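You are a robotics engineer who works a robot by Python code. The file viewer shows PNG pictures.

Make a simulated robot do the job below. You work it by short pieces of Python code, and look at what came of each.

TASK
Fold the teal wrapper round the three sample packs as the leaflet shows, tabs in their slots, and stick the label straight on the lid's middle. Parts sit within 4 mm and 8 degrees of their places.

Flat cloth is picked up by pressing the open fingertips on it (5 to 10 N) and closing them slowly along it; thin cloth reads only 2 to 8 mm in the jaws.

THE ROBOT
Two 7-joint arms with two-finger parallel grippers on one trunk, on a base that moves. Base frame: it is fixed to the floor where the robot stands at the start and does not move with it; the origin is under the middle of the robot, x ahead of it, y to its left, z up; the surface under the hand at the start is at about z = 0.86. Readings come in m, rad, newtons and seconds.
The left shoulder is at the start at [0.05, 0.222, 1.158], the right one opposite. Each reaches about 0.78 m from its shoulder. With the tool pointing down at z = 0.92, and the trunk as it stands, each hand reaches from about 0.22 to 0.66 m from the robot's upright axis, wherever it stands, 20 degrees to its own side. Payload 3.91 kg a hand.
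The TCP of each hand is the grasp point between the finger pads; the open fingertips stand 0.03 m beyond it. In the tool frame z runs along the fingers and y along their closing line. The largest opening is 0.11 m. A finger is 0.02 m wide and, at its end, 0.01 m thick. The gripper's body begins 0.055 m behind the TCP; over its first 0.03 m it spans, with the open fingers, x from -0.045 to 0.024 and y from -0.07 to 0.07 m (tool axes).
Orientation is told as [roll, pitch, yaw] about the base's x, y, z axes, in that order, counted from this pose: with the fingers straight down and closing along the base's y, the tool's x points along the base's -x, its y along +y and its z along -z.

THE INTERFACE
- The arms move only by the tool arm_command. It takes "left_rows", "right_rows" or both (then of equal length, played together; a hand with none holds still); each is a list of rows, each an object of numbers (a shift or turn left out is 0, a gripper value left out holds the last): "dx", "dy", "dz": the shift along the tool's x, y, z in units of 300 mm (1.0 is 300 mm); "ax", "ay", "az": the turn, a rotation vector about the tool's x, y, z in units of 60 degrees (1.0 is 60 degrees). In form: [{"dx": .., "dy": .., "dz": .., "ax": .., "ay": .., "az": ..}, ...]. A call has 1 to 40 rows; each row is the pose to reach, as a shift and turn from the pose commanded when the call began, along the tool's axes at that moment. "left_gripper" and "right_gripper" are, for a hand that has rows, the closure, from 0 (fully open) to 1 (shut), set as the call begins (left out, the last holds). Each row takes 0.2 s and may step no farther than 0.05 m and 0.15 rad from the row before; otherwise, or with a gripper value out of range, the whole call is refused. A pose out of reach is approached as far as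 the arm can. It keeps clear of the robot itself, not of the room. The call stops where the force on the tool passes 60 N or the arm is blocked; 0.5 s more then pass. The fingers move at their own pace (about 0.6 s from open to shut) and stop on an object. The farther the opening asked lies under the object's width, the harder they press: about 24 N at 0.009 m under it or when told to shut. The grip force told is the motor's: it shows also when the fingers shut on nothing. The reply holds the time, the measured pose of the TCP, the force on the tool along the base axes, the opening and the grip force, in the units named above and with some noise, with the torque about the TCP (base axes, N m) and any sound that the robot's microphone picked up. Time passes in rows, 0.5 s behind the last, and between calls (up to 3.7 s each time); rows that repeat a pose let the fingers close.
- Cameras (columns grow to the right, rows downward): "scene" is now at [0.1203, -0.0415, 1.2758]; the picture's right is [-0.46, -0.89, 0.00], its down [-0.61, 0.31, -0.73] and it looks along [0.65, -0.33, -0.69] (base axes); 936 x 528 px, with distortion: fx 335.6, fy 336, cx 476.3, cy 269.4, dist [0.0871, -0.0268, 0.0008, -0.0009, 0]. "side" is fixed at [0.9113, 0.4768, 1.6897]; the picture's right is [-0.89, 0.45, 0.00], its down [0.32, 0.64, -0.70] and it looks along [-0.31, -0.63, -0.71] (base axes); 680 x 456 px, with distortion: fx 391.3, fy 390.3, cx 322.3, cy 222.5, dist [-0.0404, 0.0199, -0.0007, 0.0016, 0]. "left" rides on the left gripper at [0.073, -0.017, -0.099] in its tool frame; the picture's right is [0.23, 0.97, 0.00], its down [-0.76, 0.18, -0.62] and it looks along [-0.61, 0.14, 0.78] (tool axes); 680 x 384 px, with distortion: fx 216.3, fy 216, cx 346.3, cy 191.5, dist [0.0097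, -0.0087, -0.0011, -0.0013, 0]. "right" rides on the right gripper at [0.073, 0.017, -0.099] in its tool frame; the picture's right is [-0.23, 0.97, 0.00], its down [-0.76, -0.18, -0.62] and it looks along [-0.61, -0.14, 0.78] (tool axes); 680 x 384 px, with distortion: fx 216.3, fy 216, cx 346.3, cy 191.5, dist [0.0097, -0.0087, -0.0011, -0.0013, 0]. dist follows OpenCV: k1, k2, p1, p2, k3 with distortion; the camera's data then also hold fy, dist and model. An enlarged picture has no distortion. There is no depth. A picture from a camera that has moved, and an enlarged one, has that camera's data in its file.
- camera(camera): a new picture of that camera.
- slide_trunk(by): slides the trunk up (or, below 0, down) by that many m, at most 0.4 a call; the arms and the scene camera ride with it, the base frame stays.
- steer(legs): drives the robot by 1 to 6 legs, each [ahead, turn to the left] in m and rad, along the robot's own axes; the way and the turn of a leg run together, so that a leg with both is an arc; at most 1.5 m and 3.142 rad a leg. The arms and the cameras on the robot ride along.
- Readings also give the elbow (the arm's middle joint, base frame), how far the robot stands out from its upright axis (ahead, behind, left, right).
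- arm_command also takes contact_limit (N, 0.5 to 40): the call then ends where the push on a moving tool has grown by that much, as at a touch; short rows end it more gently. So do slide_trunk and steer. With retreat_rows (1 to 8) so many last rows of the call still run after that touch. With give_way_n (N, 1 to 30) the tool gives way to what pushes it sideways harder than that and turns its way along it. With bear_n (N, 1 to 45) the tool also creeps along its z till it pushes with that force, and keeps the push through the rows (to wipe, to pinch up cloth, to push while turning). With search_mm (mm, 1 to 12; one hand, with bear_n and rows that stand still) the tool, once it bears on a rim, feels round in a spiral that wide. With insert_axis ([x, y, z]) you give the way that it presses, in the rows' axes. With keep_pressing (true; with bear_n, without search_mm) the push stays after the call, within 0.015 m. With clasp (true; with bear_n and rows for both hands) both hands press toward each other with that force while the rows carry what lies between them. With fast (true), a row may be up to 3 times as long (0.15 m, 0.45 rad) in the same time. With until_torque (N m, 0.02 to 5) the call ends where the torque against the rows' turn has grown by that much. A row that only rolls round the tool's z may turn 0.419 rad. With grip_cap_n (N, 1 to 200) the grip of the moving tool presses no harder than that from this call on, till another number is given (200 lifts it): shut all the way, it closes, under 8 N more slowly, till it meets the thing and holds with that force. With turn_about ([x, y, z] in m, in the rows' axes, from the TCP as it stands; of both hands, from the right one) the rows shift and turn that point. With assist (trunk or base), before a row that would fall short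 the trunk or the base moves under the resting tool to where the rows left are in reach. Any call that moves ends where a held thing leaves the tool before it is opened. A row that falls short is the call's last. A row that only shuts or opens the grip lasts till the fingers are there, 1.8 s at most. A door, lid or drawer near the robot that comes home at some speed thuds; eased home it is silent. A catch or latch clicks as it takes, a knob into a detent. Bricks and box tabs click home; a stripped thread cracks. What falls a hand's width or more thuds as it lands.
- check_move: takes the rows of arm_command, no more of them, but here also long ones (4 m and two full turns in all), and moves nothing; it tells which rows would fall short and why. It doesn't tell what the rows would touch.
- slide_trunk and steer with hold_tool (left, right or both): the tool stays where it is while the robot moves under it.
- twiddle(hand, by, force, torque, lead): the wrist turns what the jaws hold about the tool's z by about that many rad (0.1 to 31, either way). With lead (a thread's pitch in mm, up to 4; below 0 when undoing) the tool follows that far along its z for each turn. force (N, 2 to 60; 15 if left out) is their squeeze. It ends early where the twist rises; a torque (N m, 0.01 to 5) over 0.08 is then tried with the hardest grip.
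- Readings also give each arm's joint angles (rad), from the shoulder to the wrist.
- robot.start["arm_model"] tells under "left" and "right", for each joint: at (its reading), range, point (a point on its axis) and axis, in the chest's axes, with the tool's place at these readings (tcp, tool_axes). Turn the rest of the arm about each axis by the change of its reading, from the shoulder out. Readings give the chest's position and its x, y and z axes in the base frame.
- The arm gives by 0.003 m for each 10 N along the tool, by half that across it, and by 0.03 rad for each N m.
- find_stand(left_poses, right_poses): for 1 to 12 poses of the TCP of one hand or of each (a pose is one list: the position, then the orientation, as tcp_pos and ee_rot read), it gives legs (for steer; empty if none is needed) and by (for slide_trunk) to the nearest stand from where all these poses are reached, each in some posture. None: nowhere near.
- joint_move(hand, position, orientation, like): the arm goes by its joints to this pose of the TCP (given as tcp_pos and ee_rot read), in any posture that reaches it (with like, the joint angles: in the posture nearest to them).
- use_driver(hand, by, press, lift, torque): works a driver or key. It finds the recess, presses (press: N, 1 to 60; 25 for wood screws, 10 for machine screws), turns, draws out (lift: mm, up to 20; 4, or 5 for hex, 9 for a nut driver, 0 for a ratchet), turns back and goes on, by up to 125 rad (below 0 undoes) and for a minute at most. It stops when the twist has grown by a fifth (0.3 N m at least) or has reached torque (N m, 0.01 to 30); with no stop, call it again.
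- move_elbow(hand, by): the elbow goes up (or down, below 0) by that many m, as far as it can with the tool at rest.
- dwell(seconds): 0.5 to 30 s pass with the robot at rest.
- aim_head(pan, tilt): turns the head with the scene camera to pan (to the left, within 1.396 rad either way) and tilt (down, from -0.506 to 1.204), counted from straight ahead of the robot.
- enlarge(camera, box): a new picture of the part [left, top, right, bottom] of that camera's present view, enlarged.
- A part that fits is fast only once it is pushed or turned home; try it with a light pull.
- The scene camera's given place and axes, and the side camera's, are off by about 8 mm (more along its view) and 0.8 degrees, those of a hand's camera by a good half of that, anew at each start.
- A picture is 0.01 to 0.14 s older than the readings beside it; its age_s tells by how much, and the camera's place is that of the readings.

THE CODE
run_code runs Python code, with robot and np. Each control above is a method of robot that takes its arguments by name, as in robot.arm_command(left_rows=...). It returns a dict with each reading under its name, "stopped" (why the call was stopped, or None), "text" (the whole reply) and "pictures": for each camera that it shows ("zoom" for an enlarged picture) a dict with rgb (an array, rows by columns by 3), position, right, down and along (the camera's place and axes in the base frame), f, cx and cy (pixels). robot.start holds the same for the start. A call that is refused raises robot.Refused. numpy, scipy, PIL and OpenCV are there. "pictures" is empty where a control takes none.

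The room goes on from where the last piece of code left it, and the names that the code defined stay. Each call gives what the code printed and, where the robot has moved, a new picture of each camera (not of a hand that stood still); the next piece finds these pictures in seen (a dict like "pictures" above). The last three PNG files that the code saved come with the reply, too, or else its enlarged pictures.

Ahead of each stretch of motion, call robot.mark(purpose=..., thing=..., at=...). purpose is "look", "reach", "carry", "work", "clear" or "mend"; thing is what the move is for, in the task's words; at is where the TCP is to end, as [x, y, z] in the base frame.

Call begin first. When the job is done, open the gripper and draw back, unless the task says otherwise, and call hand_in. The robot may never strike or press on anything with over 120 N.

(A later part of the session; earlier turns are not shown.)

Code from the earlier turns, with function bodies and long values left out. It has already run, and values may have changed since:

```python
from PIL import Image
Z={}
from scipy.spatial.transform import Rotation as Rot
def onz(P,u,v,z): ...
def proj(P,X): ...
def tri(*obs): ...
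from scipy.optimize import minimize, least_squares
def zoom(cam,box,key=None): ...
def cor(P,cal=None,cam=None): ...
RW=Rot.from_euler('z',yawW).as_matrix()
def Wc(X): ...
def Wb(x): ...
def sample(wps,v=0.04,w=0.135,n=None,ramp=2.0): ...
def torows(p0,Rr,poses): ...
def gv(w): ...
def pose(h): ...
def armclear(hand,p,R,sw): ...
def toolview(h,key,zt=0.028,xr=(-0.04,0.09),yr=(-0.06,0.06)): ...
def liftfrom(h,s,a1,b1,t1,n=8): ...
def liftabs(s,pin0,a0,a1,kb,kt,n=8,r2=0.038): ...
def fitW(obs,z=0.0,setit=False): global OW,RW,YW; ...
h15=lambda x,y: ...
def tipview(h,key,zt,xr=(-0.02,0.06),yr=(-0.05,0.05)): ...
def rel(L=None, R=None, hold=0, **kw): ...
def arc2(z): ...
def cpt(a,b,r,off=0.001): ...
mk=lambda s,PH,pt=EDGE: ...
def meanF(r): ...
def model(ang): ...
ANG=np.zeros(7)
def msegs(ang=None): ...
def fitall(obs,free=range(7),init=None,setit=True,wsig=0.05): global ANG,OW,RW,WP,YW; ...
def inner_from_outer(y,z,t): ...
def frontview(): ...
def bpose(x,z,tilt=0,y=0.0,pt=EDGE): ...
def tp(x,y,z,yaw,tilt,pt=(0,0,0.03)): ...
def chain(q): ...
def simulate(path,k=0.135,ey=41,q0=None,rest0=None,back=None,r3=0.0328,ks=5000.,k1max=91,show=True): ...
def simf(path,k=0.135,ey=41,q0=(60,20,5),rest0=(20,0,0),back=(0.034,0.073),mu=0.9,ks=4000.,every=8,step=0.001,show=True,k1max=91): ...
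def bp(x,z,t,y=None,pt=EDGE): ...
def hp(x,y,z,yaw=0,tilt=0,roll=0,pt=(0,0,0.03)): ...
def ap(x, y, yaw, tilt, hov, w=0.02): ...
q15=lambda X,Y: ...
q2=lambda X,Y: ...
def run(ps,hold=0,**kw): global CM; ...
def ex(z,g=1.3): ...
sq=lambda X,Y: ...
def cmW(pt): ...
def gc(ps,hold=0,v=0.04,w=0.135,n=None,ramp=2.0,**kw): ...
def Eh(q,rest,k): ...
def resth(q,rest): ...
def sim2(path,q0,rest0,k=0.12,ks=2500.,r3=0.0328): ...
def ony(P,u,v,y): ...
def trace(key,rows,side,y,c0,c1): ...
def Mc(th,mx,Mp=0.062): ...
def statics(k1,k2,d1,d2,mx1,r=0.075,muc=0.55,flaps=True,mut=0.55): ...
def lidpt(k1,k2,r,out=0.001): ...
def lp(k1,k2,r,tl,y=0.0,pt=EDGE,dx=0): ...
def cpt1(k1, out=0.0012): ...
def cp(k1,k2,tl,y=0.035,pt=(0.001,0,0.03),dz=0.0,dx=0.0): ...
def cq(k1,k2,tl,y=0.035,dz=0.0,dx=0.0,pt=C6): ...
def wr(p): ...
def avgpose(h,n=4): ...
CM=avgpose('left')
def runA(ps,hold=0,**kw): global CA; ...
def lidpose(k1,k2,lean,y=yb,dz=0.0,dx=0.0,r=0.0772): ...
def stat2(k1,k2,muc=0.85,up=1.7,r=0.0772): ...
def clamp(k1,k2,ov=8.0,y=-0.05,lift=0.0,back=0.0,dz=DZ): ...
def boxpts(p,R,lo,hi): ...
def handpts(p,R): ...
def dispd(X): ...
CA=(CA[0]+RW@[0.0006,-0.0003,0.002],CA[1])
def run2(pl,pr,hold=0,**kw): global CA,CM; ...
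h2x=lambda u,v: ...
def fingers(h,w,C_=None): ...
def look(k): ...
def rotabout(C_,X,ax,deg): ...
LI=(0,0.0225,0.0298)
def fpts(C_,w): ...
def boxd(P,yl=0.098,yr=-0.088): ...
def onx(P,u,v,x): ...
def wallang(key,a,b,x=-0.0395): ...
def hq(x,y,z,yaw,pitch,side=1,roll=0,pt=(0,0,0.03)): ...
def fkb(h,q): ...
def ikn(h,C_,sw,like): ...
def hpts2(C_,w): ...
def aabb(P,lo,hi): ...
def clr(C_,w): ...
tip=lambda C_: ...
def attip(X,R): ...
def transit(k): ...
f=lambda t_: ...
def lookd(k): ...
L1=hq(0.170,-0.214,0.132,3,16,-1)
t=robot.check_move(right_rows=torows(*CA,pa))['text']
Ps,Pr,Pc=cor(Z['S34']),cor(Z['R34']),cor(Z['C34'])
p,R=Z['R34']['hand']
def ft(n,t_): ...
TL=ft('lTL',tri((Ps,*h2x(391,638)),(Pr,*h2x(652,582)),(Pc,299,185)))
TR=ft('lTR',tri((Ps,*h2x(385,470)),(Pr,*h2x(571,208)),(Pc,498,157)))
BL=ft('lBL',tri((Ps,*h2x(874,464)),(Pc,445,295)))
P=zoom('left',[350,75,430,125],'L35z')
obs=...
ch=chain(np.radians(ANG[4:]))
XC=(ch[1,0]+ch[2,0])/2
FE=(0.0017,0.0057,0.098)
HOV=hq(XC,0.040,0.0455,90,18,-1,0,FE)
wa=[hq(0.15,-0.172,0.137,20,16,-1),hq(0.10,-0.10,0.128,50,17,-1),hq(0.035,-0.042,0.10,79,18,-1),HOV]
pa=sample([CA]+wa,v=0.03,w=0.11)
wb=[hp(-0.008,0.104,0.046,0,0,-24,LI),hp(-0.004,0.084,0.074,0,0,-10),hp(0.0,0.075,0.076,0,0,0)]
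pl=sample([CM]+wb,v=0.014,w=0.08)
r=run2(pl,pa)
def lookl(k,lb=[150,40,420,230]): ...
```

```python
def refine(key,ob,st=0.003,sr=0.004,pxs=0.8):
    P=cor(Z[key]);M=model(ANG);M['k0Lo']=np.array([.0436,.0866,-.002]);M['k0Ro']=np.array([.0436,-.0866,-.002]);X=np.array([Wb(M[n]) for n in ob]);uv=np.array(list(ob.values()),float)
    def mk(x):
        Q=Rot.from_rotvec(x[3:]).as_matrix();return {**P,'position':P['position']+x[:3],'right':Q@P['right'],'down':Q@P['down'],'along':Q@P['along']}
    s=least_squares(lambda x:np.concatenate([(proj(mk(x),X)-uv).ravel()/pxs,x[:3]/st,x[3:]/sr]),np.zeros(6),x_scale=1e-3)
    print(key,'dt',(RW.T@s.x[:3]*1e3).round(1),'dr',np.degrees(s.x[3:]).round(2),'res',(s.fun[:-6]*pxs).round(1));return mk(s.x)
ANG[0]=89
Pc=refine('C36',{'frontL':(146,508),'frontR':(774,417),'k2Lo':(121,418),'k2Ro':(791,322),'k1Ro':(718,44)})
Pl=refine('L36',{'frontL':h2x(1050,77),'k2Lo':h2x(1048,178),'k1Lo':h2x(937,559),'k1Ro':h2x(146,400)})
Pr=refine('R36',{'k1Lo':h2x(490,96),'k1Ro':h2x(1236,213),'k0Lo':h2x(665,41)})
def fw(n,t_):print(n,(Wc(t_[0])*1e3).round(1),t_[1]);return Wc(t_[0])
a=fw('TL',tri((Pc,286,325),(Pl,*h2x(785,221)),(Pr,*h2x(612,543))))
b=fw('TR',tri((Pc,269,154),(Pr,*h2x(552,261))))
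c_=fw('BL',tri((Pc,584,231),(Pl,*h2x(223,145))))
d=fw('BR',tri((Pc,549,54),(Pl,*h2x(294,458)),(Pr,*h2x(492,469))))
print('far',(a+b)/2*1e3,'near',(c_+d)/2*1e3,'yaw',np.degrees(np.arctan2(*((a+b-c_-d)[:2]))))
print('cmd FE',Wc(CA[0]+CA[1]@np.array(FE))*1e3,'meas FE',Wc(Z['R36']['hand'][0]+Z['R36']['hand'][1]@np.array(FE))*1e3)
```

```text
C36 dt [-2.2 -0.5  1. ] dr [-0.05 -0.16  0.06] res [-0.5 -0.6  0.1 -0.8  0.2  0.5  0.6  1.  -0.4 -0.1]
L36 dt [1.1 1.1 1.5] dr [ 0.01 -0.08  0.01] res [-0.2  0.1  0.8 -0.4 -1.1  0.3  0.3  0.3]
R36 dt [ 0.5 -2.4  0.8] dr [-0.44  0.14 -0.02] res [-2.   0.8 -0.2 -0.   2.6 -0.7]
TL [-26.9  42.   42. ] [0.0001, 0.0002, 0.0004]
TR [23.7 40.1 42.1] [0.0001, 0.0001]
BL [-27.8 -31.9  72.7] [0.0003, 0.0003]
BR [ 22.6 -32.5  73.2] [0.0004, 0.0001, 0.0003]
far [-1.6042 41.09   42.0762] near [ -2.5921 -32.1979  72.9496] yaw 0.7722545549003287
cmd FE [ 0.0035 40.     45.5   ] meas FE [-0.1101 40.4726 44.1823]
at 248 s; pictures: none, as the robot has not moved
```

```python
A0=rotabout(CA,CA[0]+CA[1]@np.array([0,0,0.06]),[0,0,1],0.8)
sh=lambda d:(A0[0]+RW@(np.array(d)*1e-3),A0[1])
wa=[sh((2.1,-1.1,-2.5)),sh((2.1,-1.1,-6.3)),sh((2.1,-3.6,-12)),sh((2.1,-4.3,-17.7))]
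pa=sample([CA]+wa,v=0.003,ramp=1.5)
wb=[hp(0.0,0.048,0.068,0,0,0),hp(0.0,0.030,0.053,0,0,0)]
pl=sample([CM]+wb,v=0.008,n=len(pa))
print(len(pa),clr(wa[-1],0.001),tip(wa[-1]))
robot.mark(purpose='carry',thing='label',at=[float(x) for x in wa[-1][0]])
r=run2(pl,pa,left_gripper=gv(0.002))
lookl('37',[150,20,430,220])
```

```text
9 [7, 87, 64, 37, 59, 22] [ 0.0008 -0.0272  0.0542]
t 249.9 stopped: None
left T [ 0.462  -0.1788  0.9425] rot [-0.004, 0.001, -0.431] F [0.2, -0.6, -0.1] M [-0.02, 0.02, 0.01] w 0.0001 gf 12.9 elb [0.5151 0.0909 1.2183]
right T [ 0.4619 -0.2638  0.9231] rot [-1.256, 0.002, 2.722] F [-0.2, 0.1, 0.0] M [-0.02, 0.01, 0.02] w 0.0006 gf 22.7 elb [ 0.3402 -0.6148  1.1842]
  > left joints allow a turn about the tool's z of: [1.745, -4.538]
  > right joints allow a turn about the tool's z of: [4.189, -2.967]
  > stops so far: 1
{}
left tip [-1.3 29.  52.7] cmd-meas [1.2 0.9 0.3]
right tip [  0.6 -25.7  54.5] cmd-meas [ 0.3 -1.5 -0.2]
at 250 s; pictures: scene, right, left, side, a.png, b.png, c.png
```

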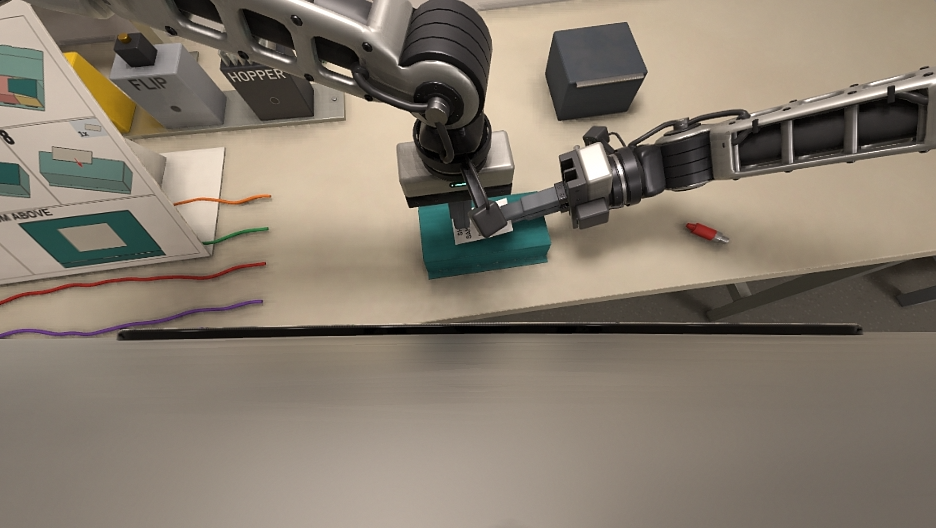

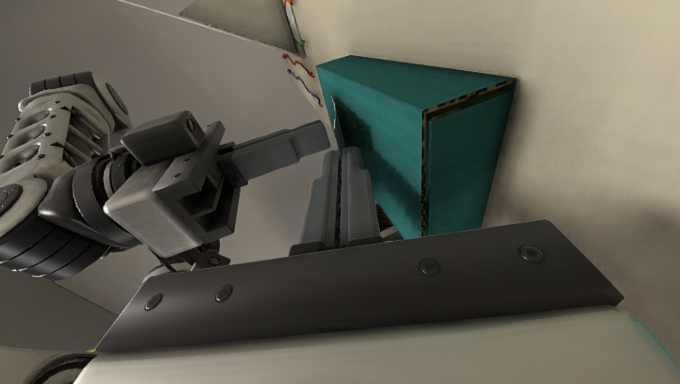

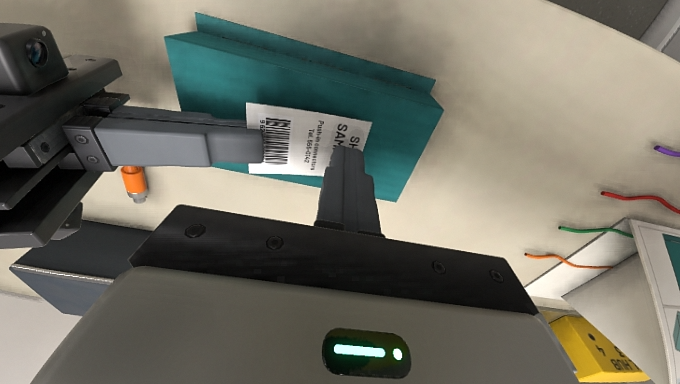

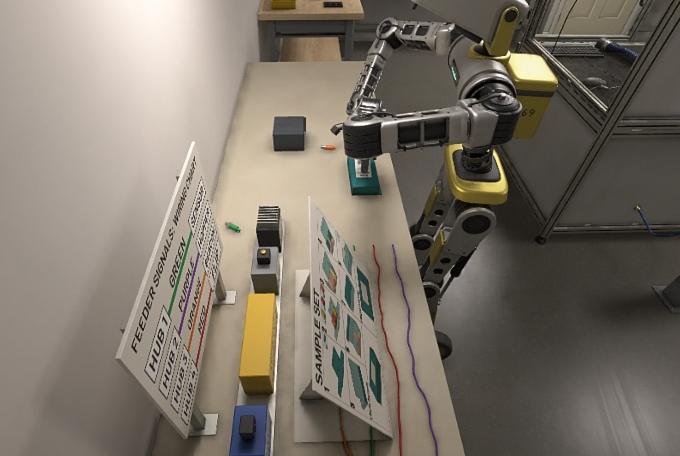

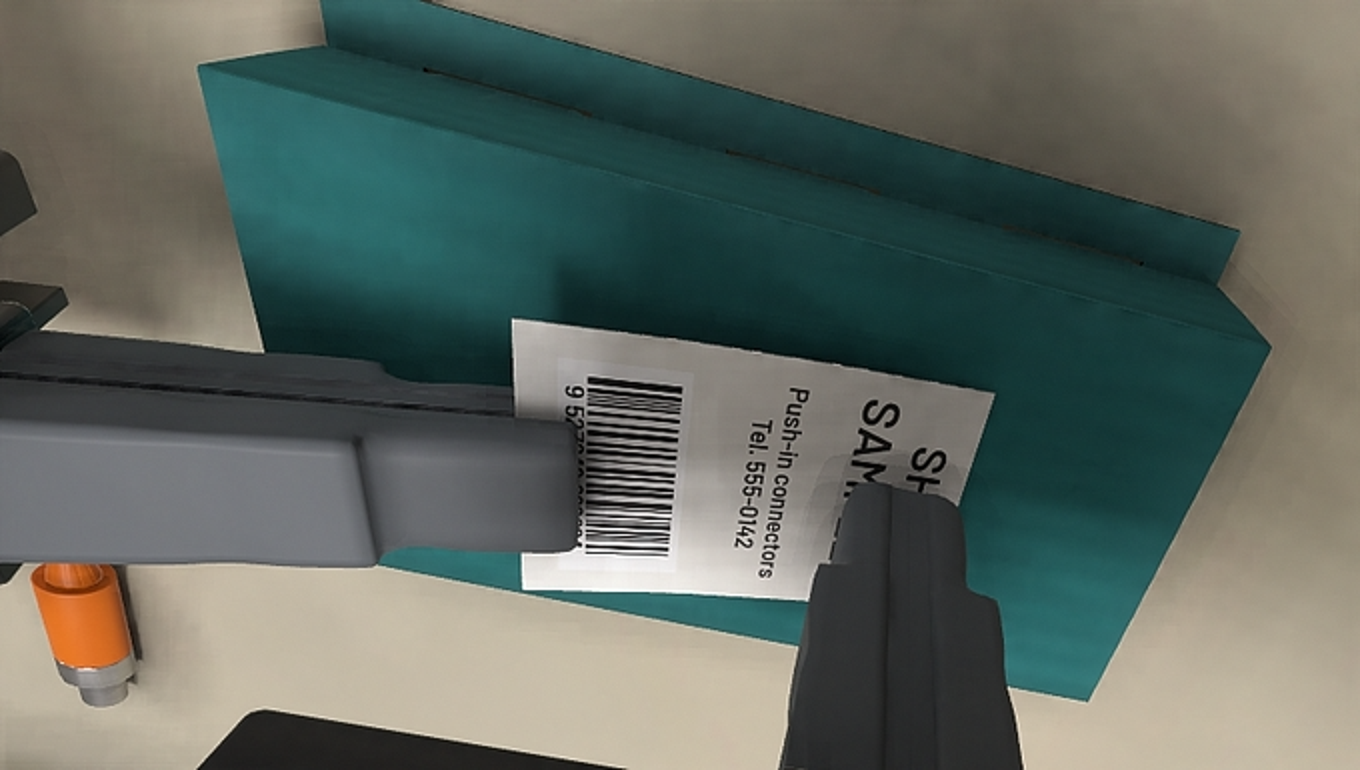

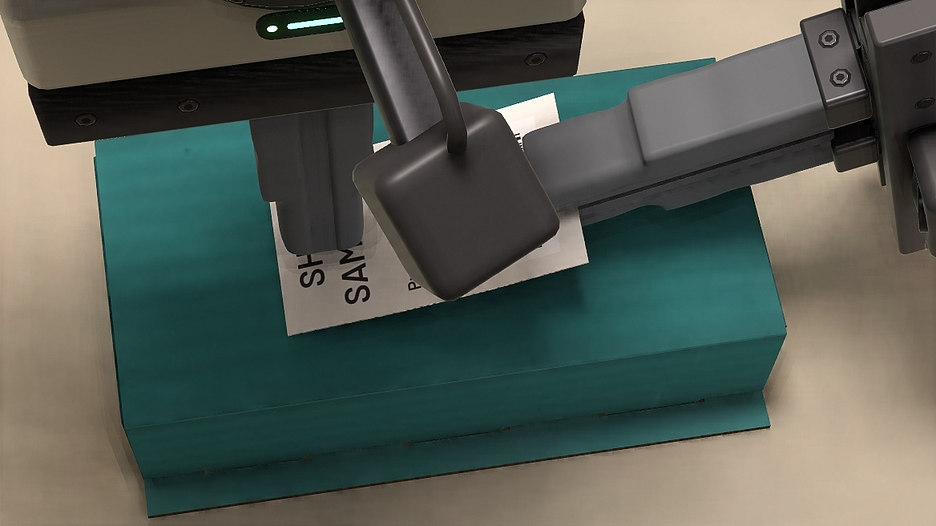

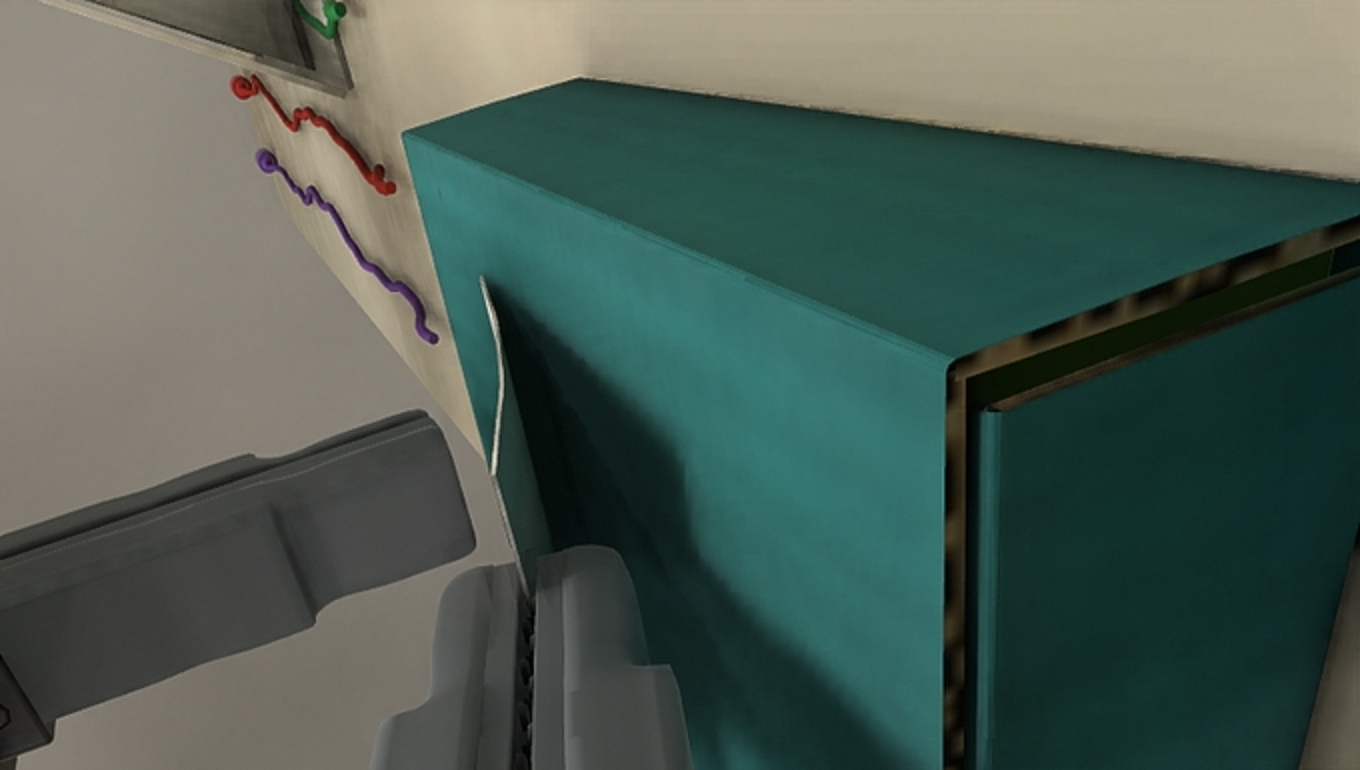

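```python
Pc=refine('C37',{'frontL':(149,516),'frontR':(769,427),'k2Lo':(125,427),'k2Ro':(787,333),'k1Ro':(714,58),'k1Lo':(95,140)})
Pl=refine('L37',{'frontL':h2x(1239,232),'k2Lo':h2x(1271,348),'k1Lo':h2x(1088,701),'k2Ro':h2x(198,66)})
Pr=refine('R37',{'k1Lo':h2x(402,133),'k1Ro':h2x(950,363),'k0Lo':h2x(580,78)})
zl=Wb([0,0,0.0360])[2]
print('TL',(Wc(onz(Pc,288,335,zl))*1e3).round(1),(Wc(onz(Pl,*h2x(994,393),zl))*1e3).round(1))
a=fw('TL',tri((Pc,288,335),(Pl,*h2x(994,393))))
c_=fw('BL',tri((Pc,588,263),(Pl,*h2x(512,319))))
d=fw('BR',tri((Pc,554,93),(Pl,*h2x(523,589)),(Pr,*h2x(492,474))))
print('TR from the right camera',(onx(Pr,*h2x(481,277),0.0252)*1e3).round(1))
```

```text
C37 dt [-2.4  0.6  1. ] dr [-0.21 -0.14  0.06] res [-0.6 -0.7  0.5 -1.3 -0.   0.9 -0.2  1.2  0.  -0.2  0.3  0.1]
L37 dt [-0.2  0.   1.2] dr [-0.03 -0.13 -0.03] res [-0.2  0.5  0.5 -0.8 -0.5  0.4  0.1  0.1]
R37 dt [ 1.7 -2.9 -0.4] dr [-0.33  0.08  0.1 ] res [-1.4  0.9 -0.2 -0.1  2.  -0.7]
TL [-23.7  42.   36. ] [-24.   41.8  36. ]
TL [-23.9  41.9  36. ] [0.0002, 0.0002]
BL [-25.4 -35.3  57.1] [0.0002, 0.0002]
BR [ 25.7 -36.2  56.2] [0.0001, 0.0003, 0.0003]
TR from the right camera [25.2 46.3 35.1]
at 250 s; pictures: none, as the robot has not moved
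```

```python
P1=hp(0.0008,0.0275,0.0385,0,0,0)
robot.mark(purpose='work',thing='label',at=[float(x) for x in P1[0]])
r=run(sample([CM,P1],v=0.005,ramp=1.0))
r=run([CM],hold=4,bear_n=7)
fingers('left',0.0);fingers('right',0.0)
lookl('38',[150,20,450,230])
```

```text
t 251.0 stopped: None
left T [ 0.4624 -0.1824  0.9284] rot [-0.005, 0.002, -0.432] F [-0.4, 0.9, 0.5] M [-0.02, 0.03, 0.01] w 0.0001 gf 12.8 elb [0.5134 0.0873 1.2146]
  > left joints allow a turn about the tool's z of: [1.745, -4.712]
  > stops so far: 1
{}
L,R finger [array([-10. ,  52.1,  39. ]), array([-10.2,   1.1,  39.2])] cmd-meas [ 1.1  0.7 -0.1]
t 252.2 stopped: None
left T [ 0.4619 -0.1816  0.9281] rot [-0.003, 0.002, -0.432] F [-0.7, 0.6, 5.3] M [0.02, -0.02, 0.03] w 0.0001 gf 12.9 elb [0.5145 0.0857 1.2109]
  > left joints allow a turn about the tool's z of: [1.745, -4.712]
  > stops so far: 1
{'left': array([-0.45,  0.86,  6.62]), 'right': array([ 0.67, -0.23,  0.14])}
L,R finger [array([-9.8, 51.4, 38.9]), array([-9.9,  0.4, 39. ])] cmd-meas [0.9 1.5 0. ]
left finger 1 [[10.0, 25.8, 38.5], [10.0, 35.8, 38.5], [-10.0, 25.9, 38.5], [-10.0, 35.9, 38.4]]
left finger -1 [[10.0, 25.8, 38.5], [10.0, 15.8, 38.5], [-10.0, 25.9, 38.5], [-10.0, 15.9, 38.5]]
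right finger 1 [[-9.4, -25.9, 54.4], [-9.4, -29.0, 44.9], [10.6, -25.7, 54.4], [10.6, -28.8, 44.9]]
right finger -1 [[-9.4, -25.9, 54.4], [-9.4, -22.8, 63.9], [10.6, -25.7, 54.4], [10.6, -22.6, 63.9]]
at 252 s; pictures: scene, left, side, a.png, b.png, c.png
```

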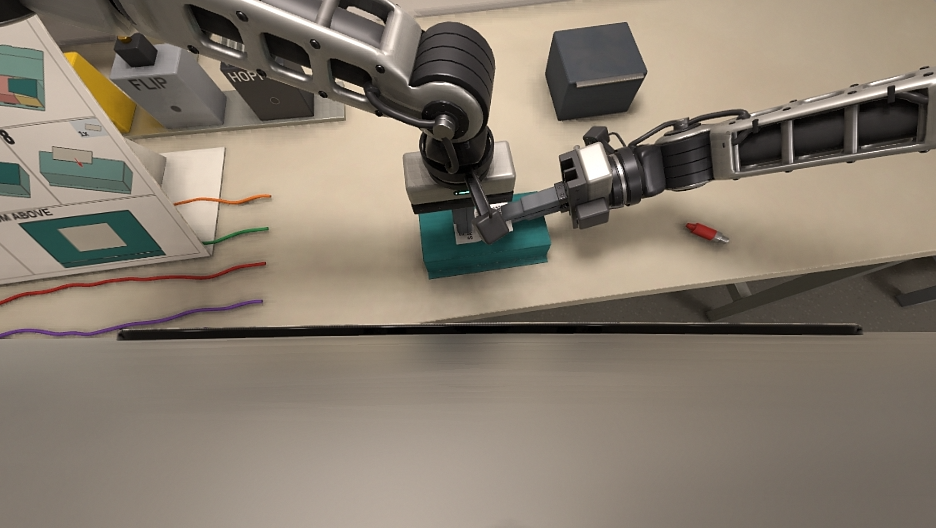

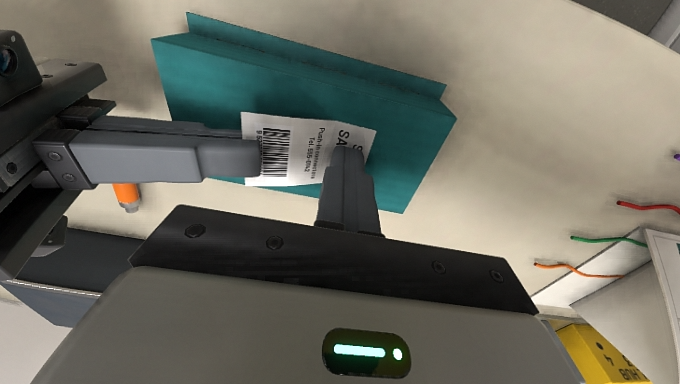

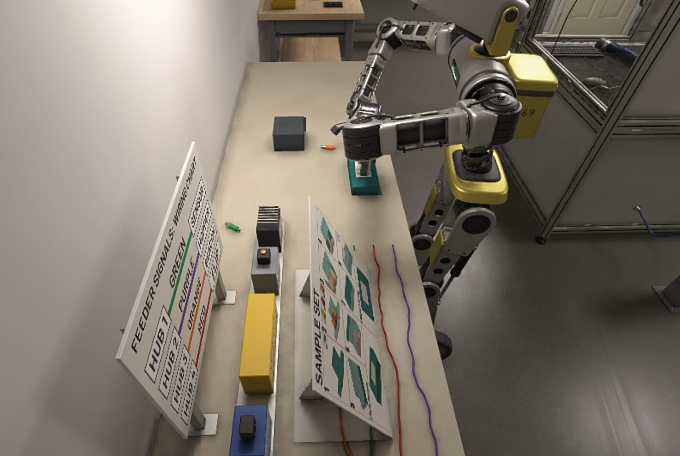

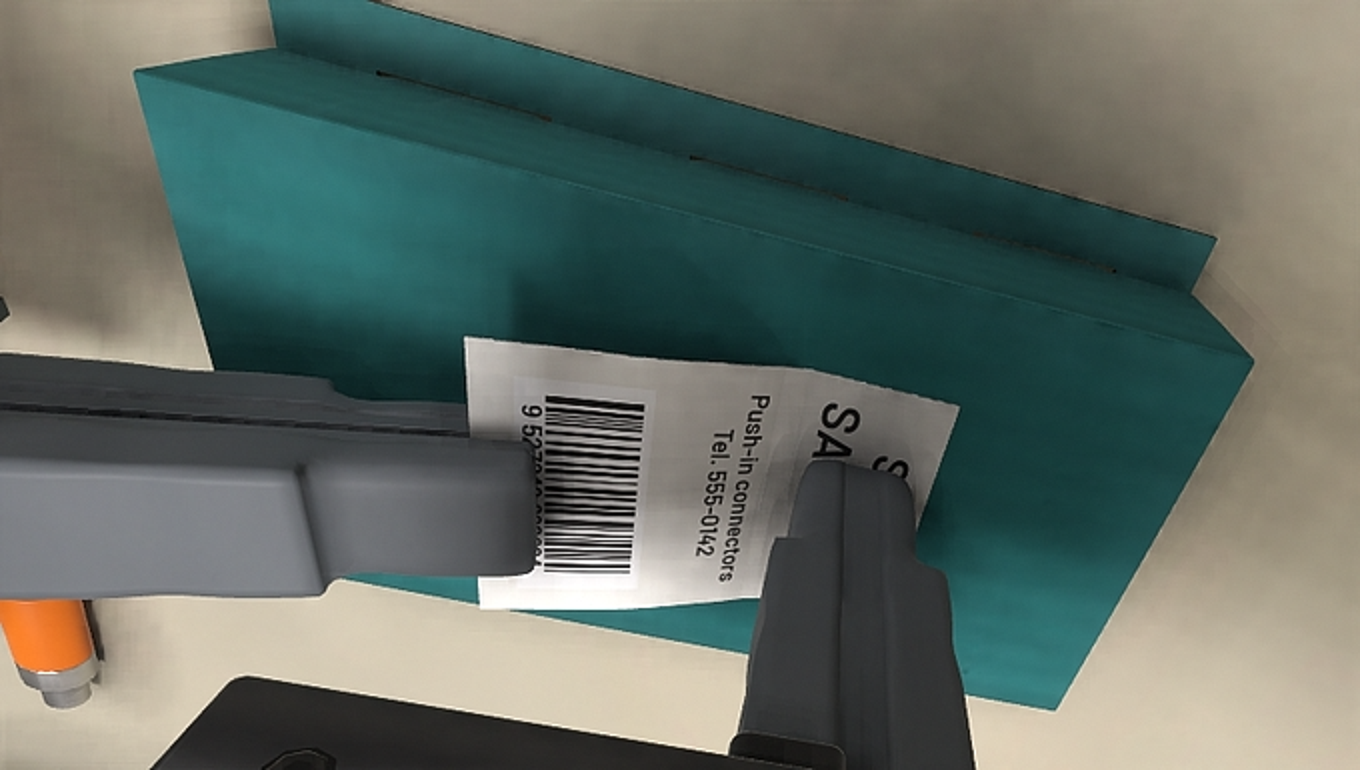

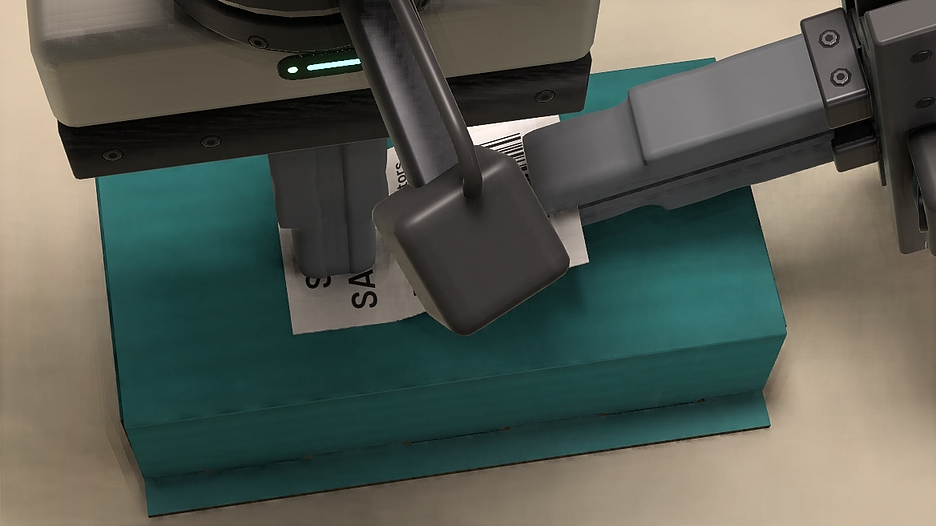

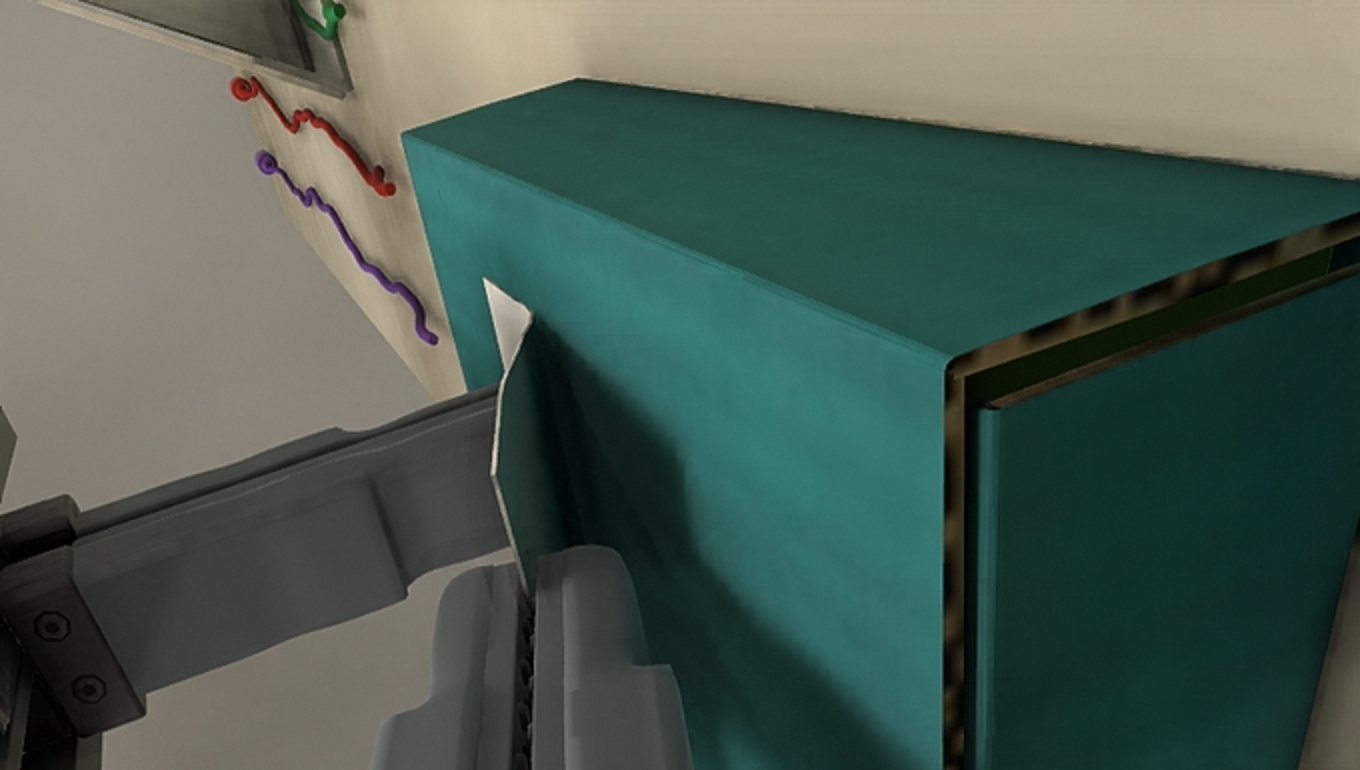

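```python
zt=CA[1][:,2]
wa=[(CA[0]-0.022*zt,CA[1]),(CA[0]-0.045*zt+np.array([0,0,0.002]),CA[1])]
pa=[CA,CA]+sample([CA]+wa,v=0.008,ramp=1.5)
print(robot.check_move(right_rows=torows(*CA,pa))['text'])
robot.mark(purpose='clear',thing='label',at=[float(x) for x in wa[-1][0]])
r=runA(pa,right_gripper=gv(0.008))
fingers('right',0.008)
lookl('39',[150,20,450,230])
```

```text
every row is in reach
t 255.1 stopped: None
right T [ 0.4623 -0.3076  0.9403] rot [-1.255, 0.0, 2.721] F [0.1, -0.2, 0.1] M [0.03, -0.02, -0.02] w 0.0087 gf 0.1 elb [ 0.313  -0.6352  1.1973]
  > right joints allow a turn about the tool's z of: [4.014, -2.793]
  > stops so far: 1
{}
A edge [ 11.5 -69.5  70.3] cmd-meas [-0.5 -0.8 -0. ]
right finger 1 [[-8.0, -70.5, 66.4], [-8.0, -73.6, 56.9], [12.0, -70.3, 66.3], [12.0, -73.4, 56.8]]
right finger -1 [[-8.0, -68.0, 74.0], [-8.0, -65.0, 83.5], [12.0, -67.8, 74.0], [12.0, -64.8, 83.5]]
at 255 s; pictures: scene, right, side, a.png, b.png, c.png
```

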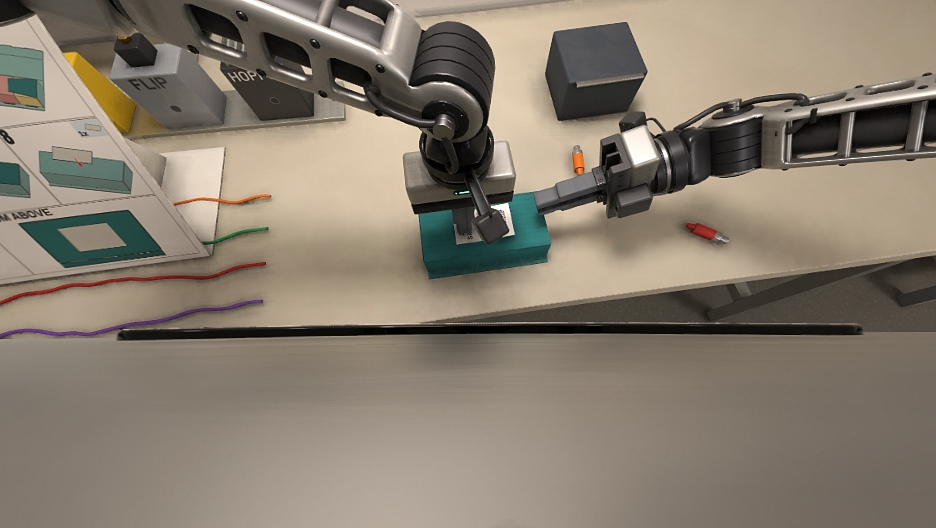

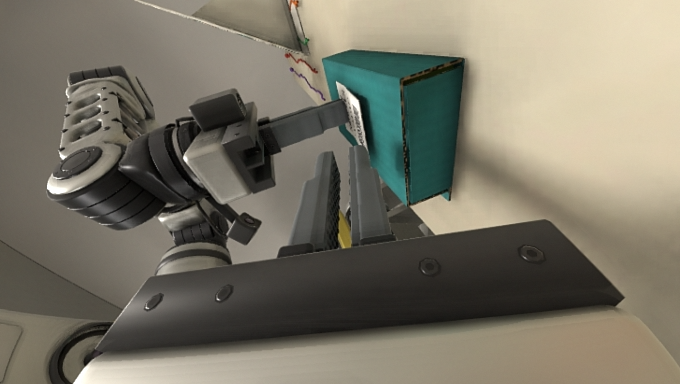

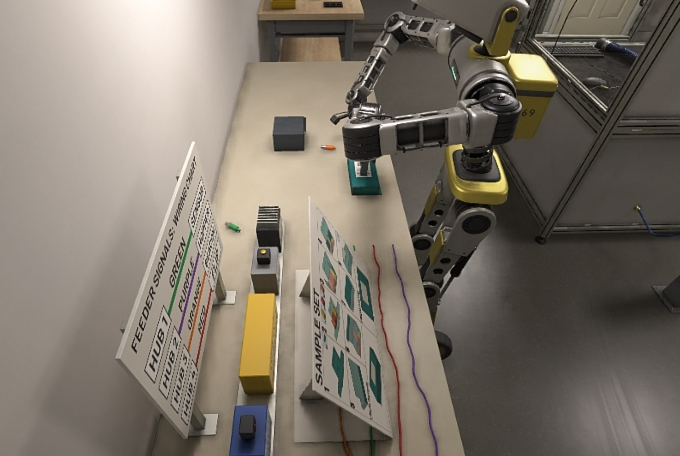

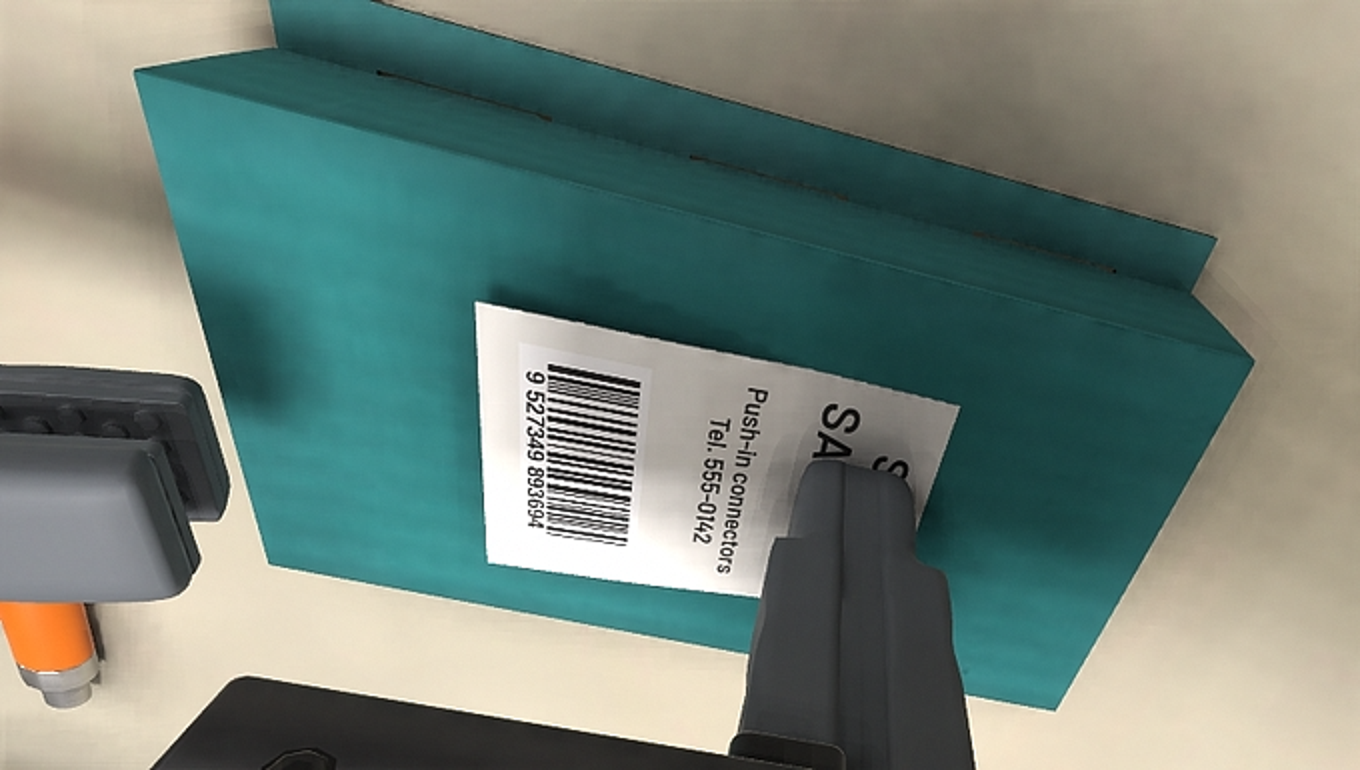

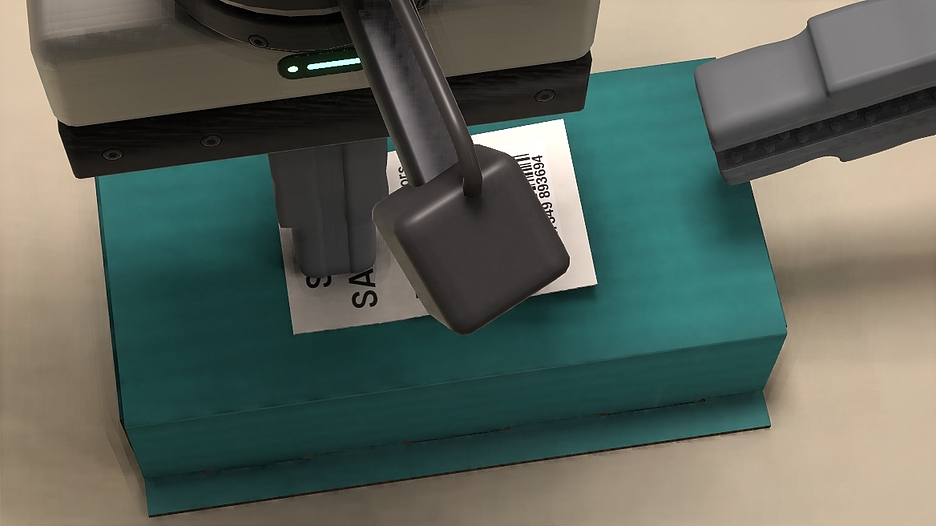

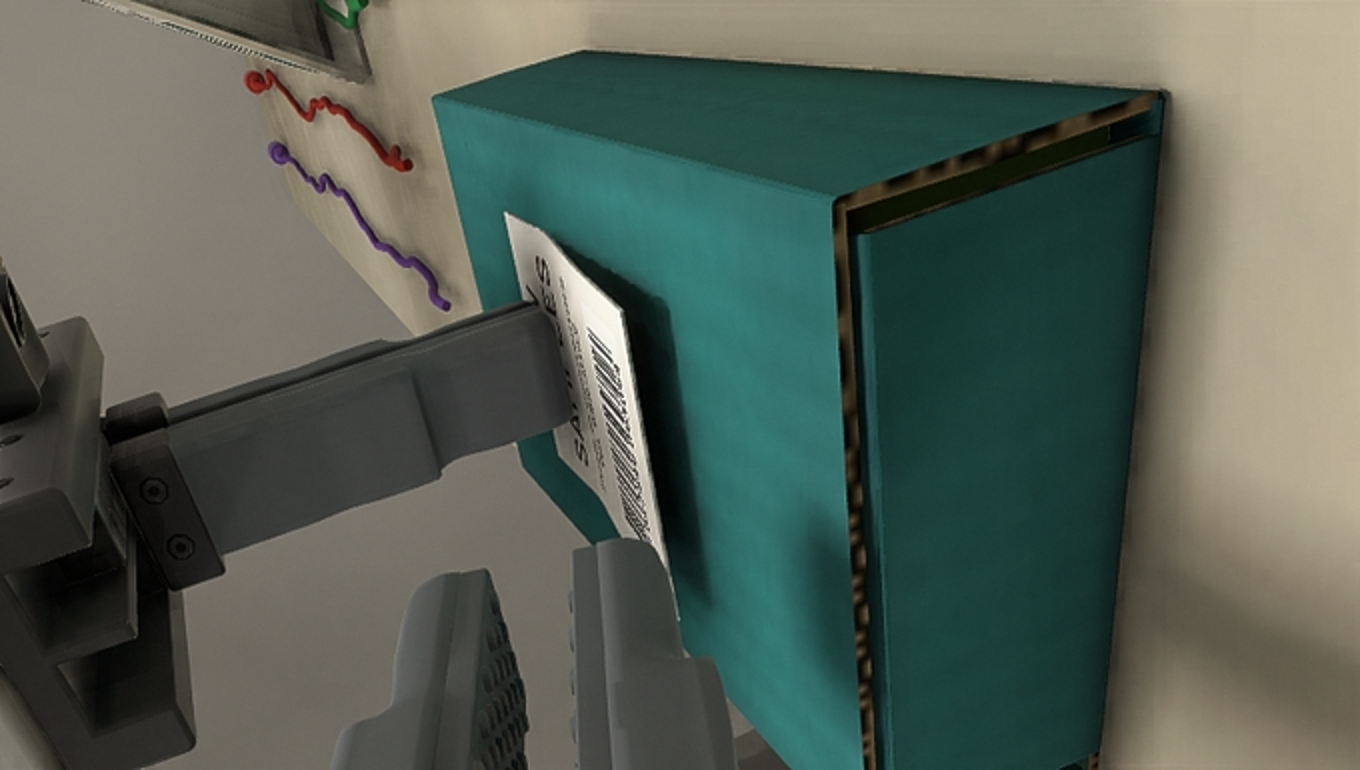

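```python
pm,Rm=pose('left')
# bear_n crept the commanded pose about 2 mm below the measured one
CM=(CM[0]+np.array([0,0,-0.002]),CM[1])
P2=hp(0.0008,0.001,0.0475,0,0,0)
pl=sample([CM,hp(0.0008,0.0265,0.046,0,0,0),hp(0.0008,0.012,0.050,0,0,0),P2],v=0.009,ramp=1.5)
print(robot.check_move(left_rows=torows(*CM,pl))['text'])
robot.mark(purpose='work',thing='label',at=[float(x) for x in hp(0.0008,0.0,0.0385)[0]])
r=run(pl)
lookl('40',[170,20,470,230])
```

```text
every row is in reach
t 256.7 stopped: None
left T [ 0.4605 -0.2093  0.9383] rot [-0.003, 0.002, -0.431] F [0.7, 0.2, -0.5] M [0.0, 0.03, -0.01] w 0.0001 gf 12.9 elb [0.5177 0.059  1.2096]
  > left joints allow a turn about the tool's z of: [1.745, -4.538]
  > stops so far: 1
{}
L,R finger [array([-9.6, 24.8, 47.3]), array([ -9.7, -26.2,  47.5])] cmd-meas [0.6 1.6 0.6]
at 257 s; pictures: scene, left, side, a.png, b.png, c.png
```

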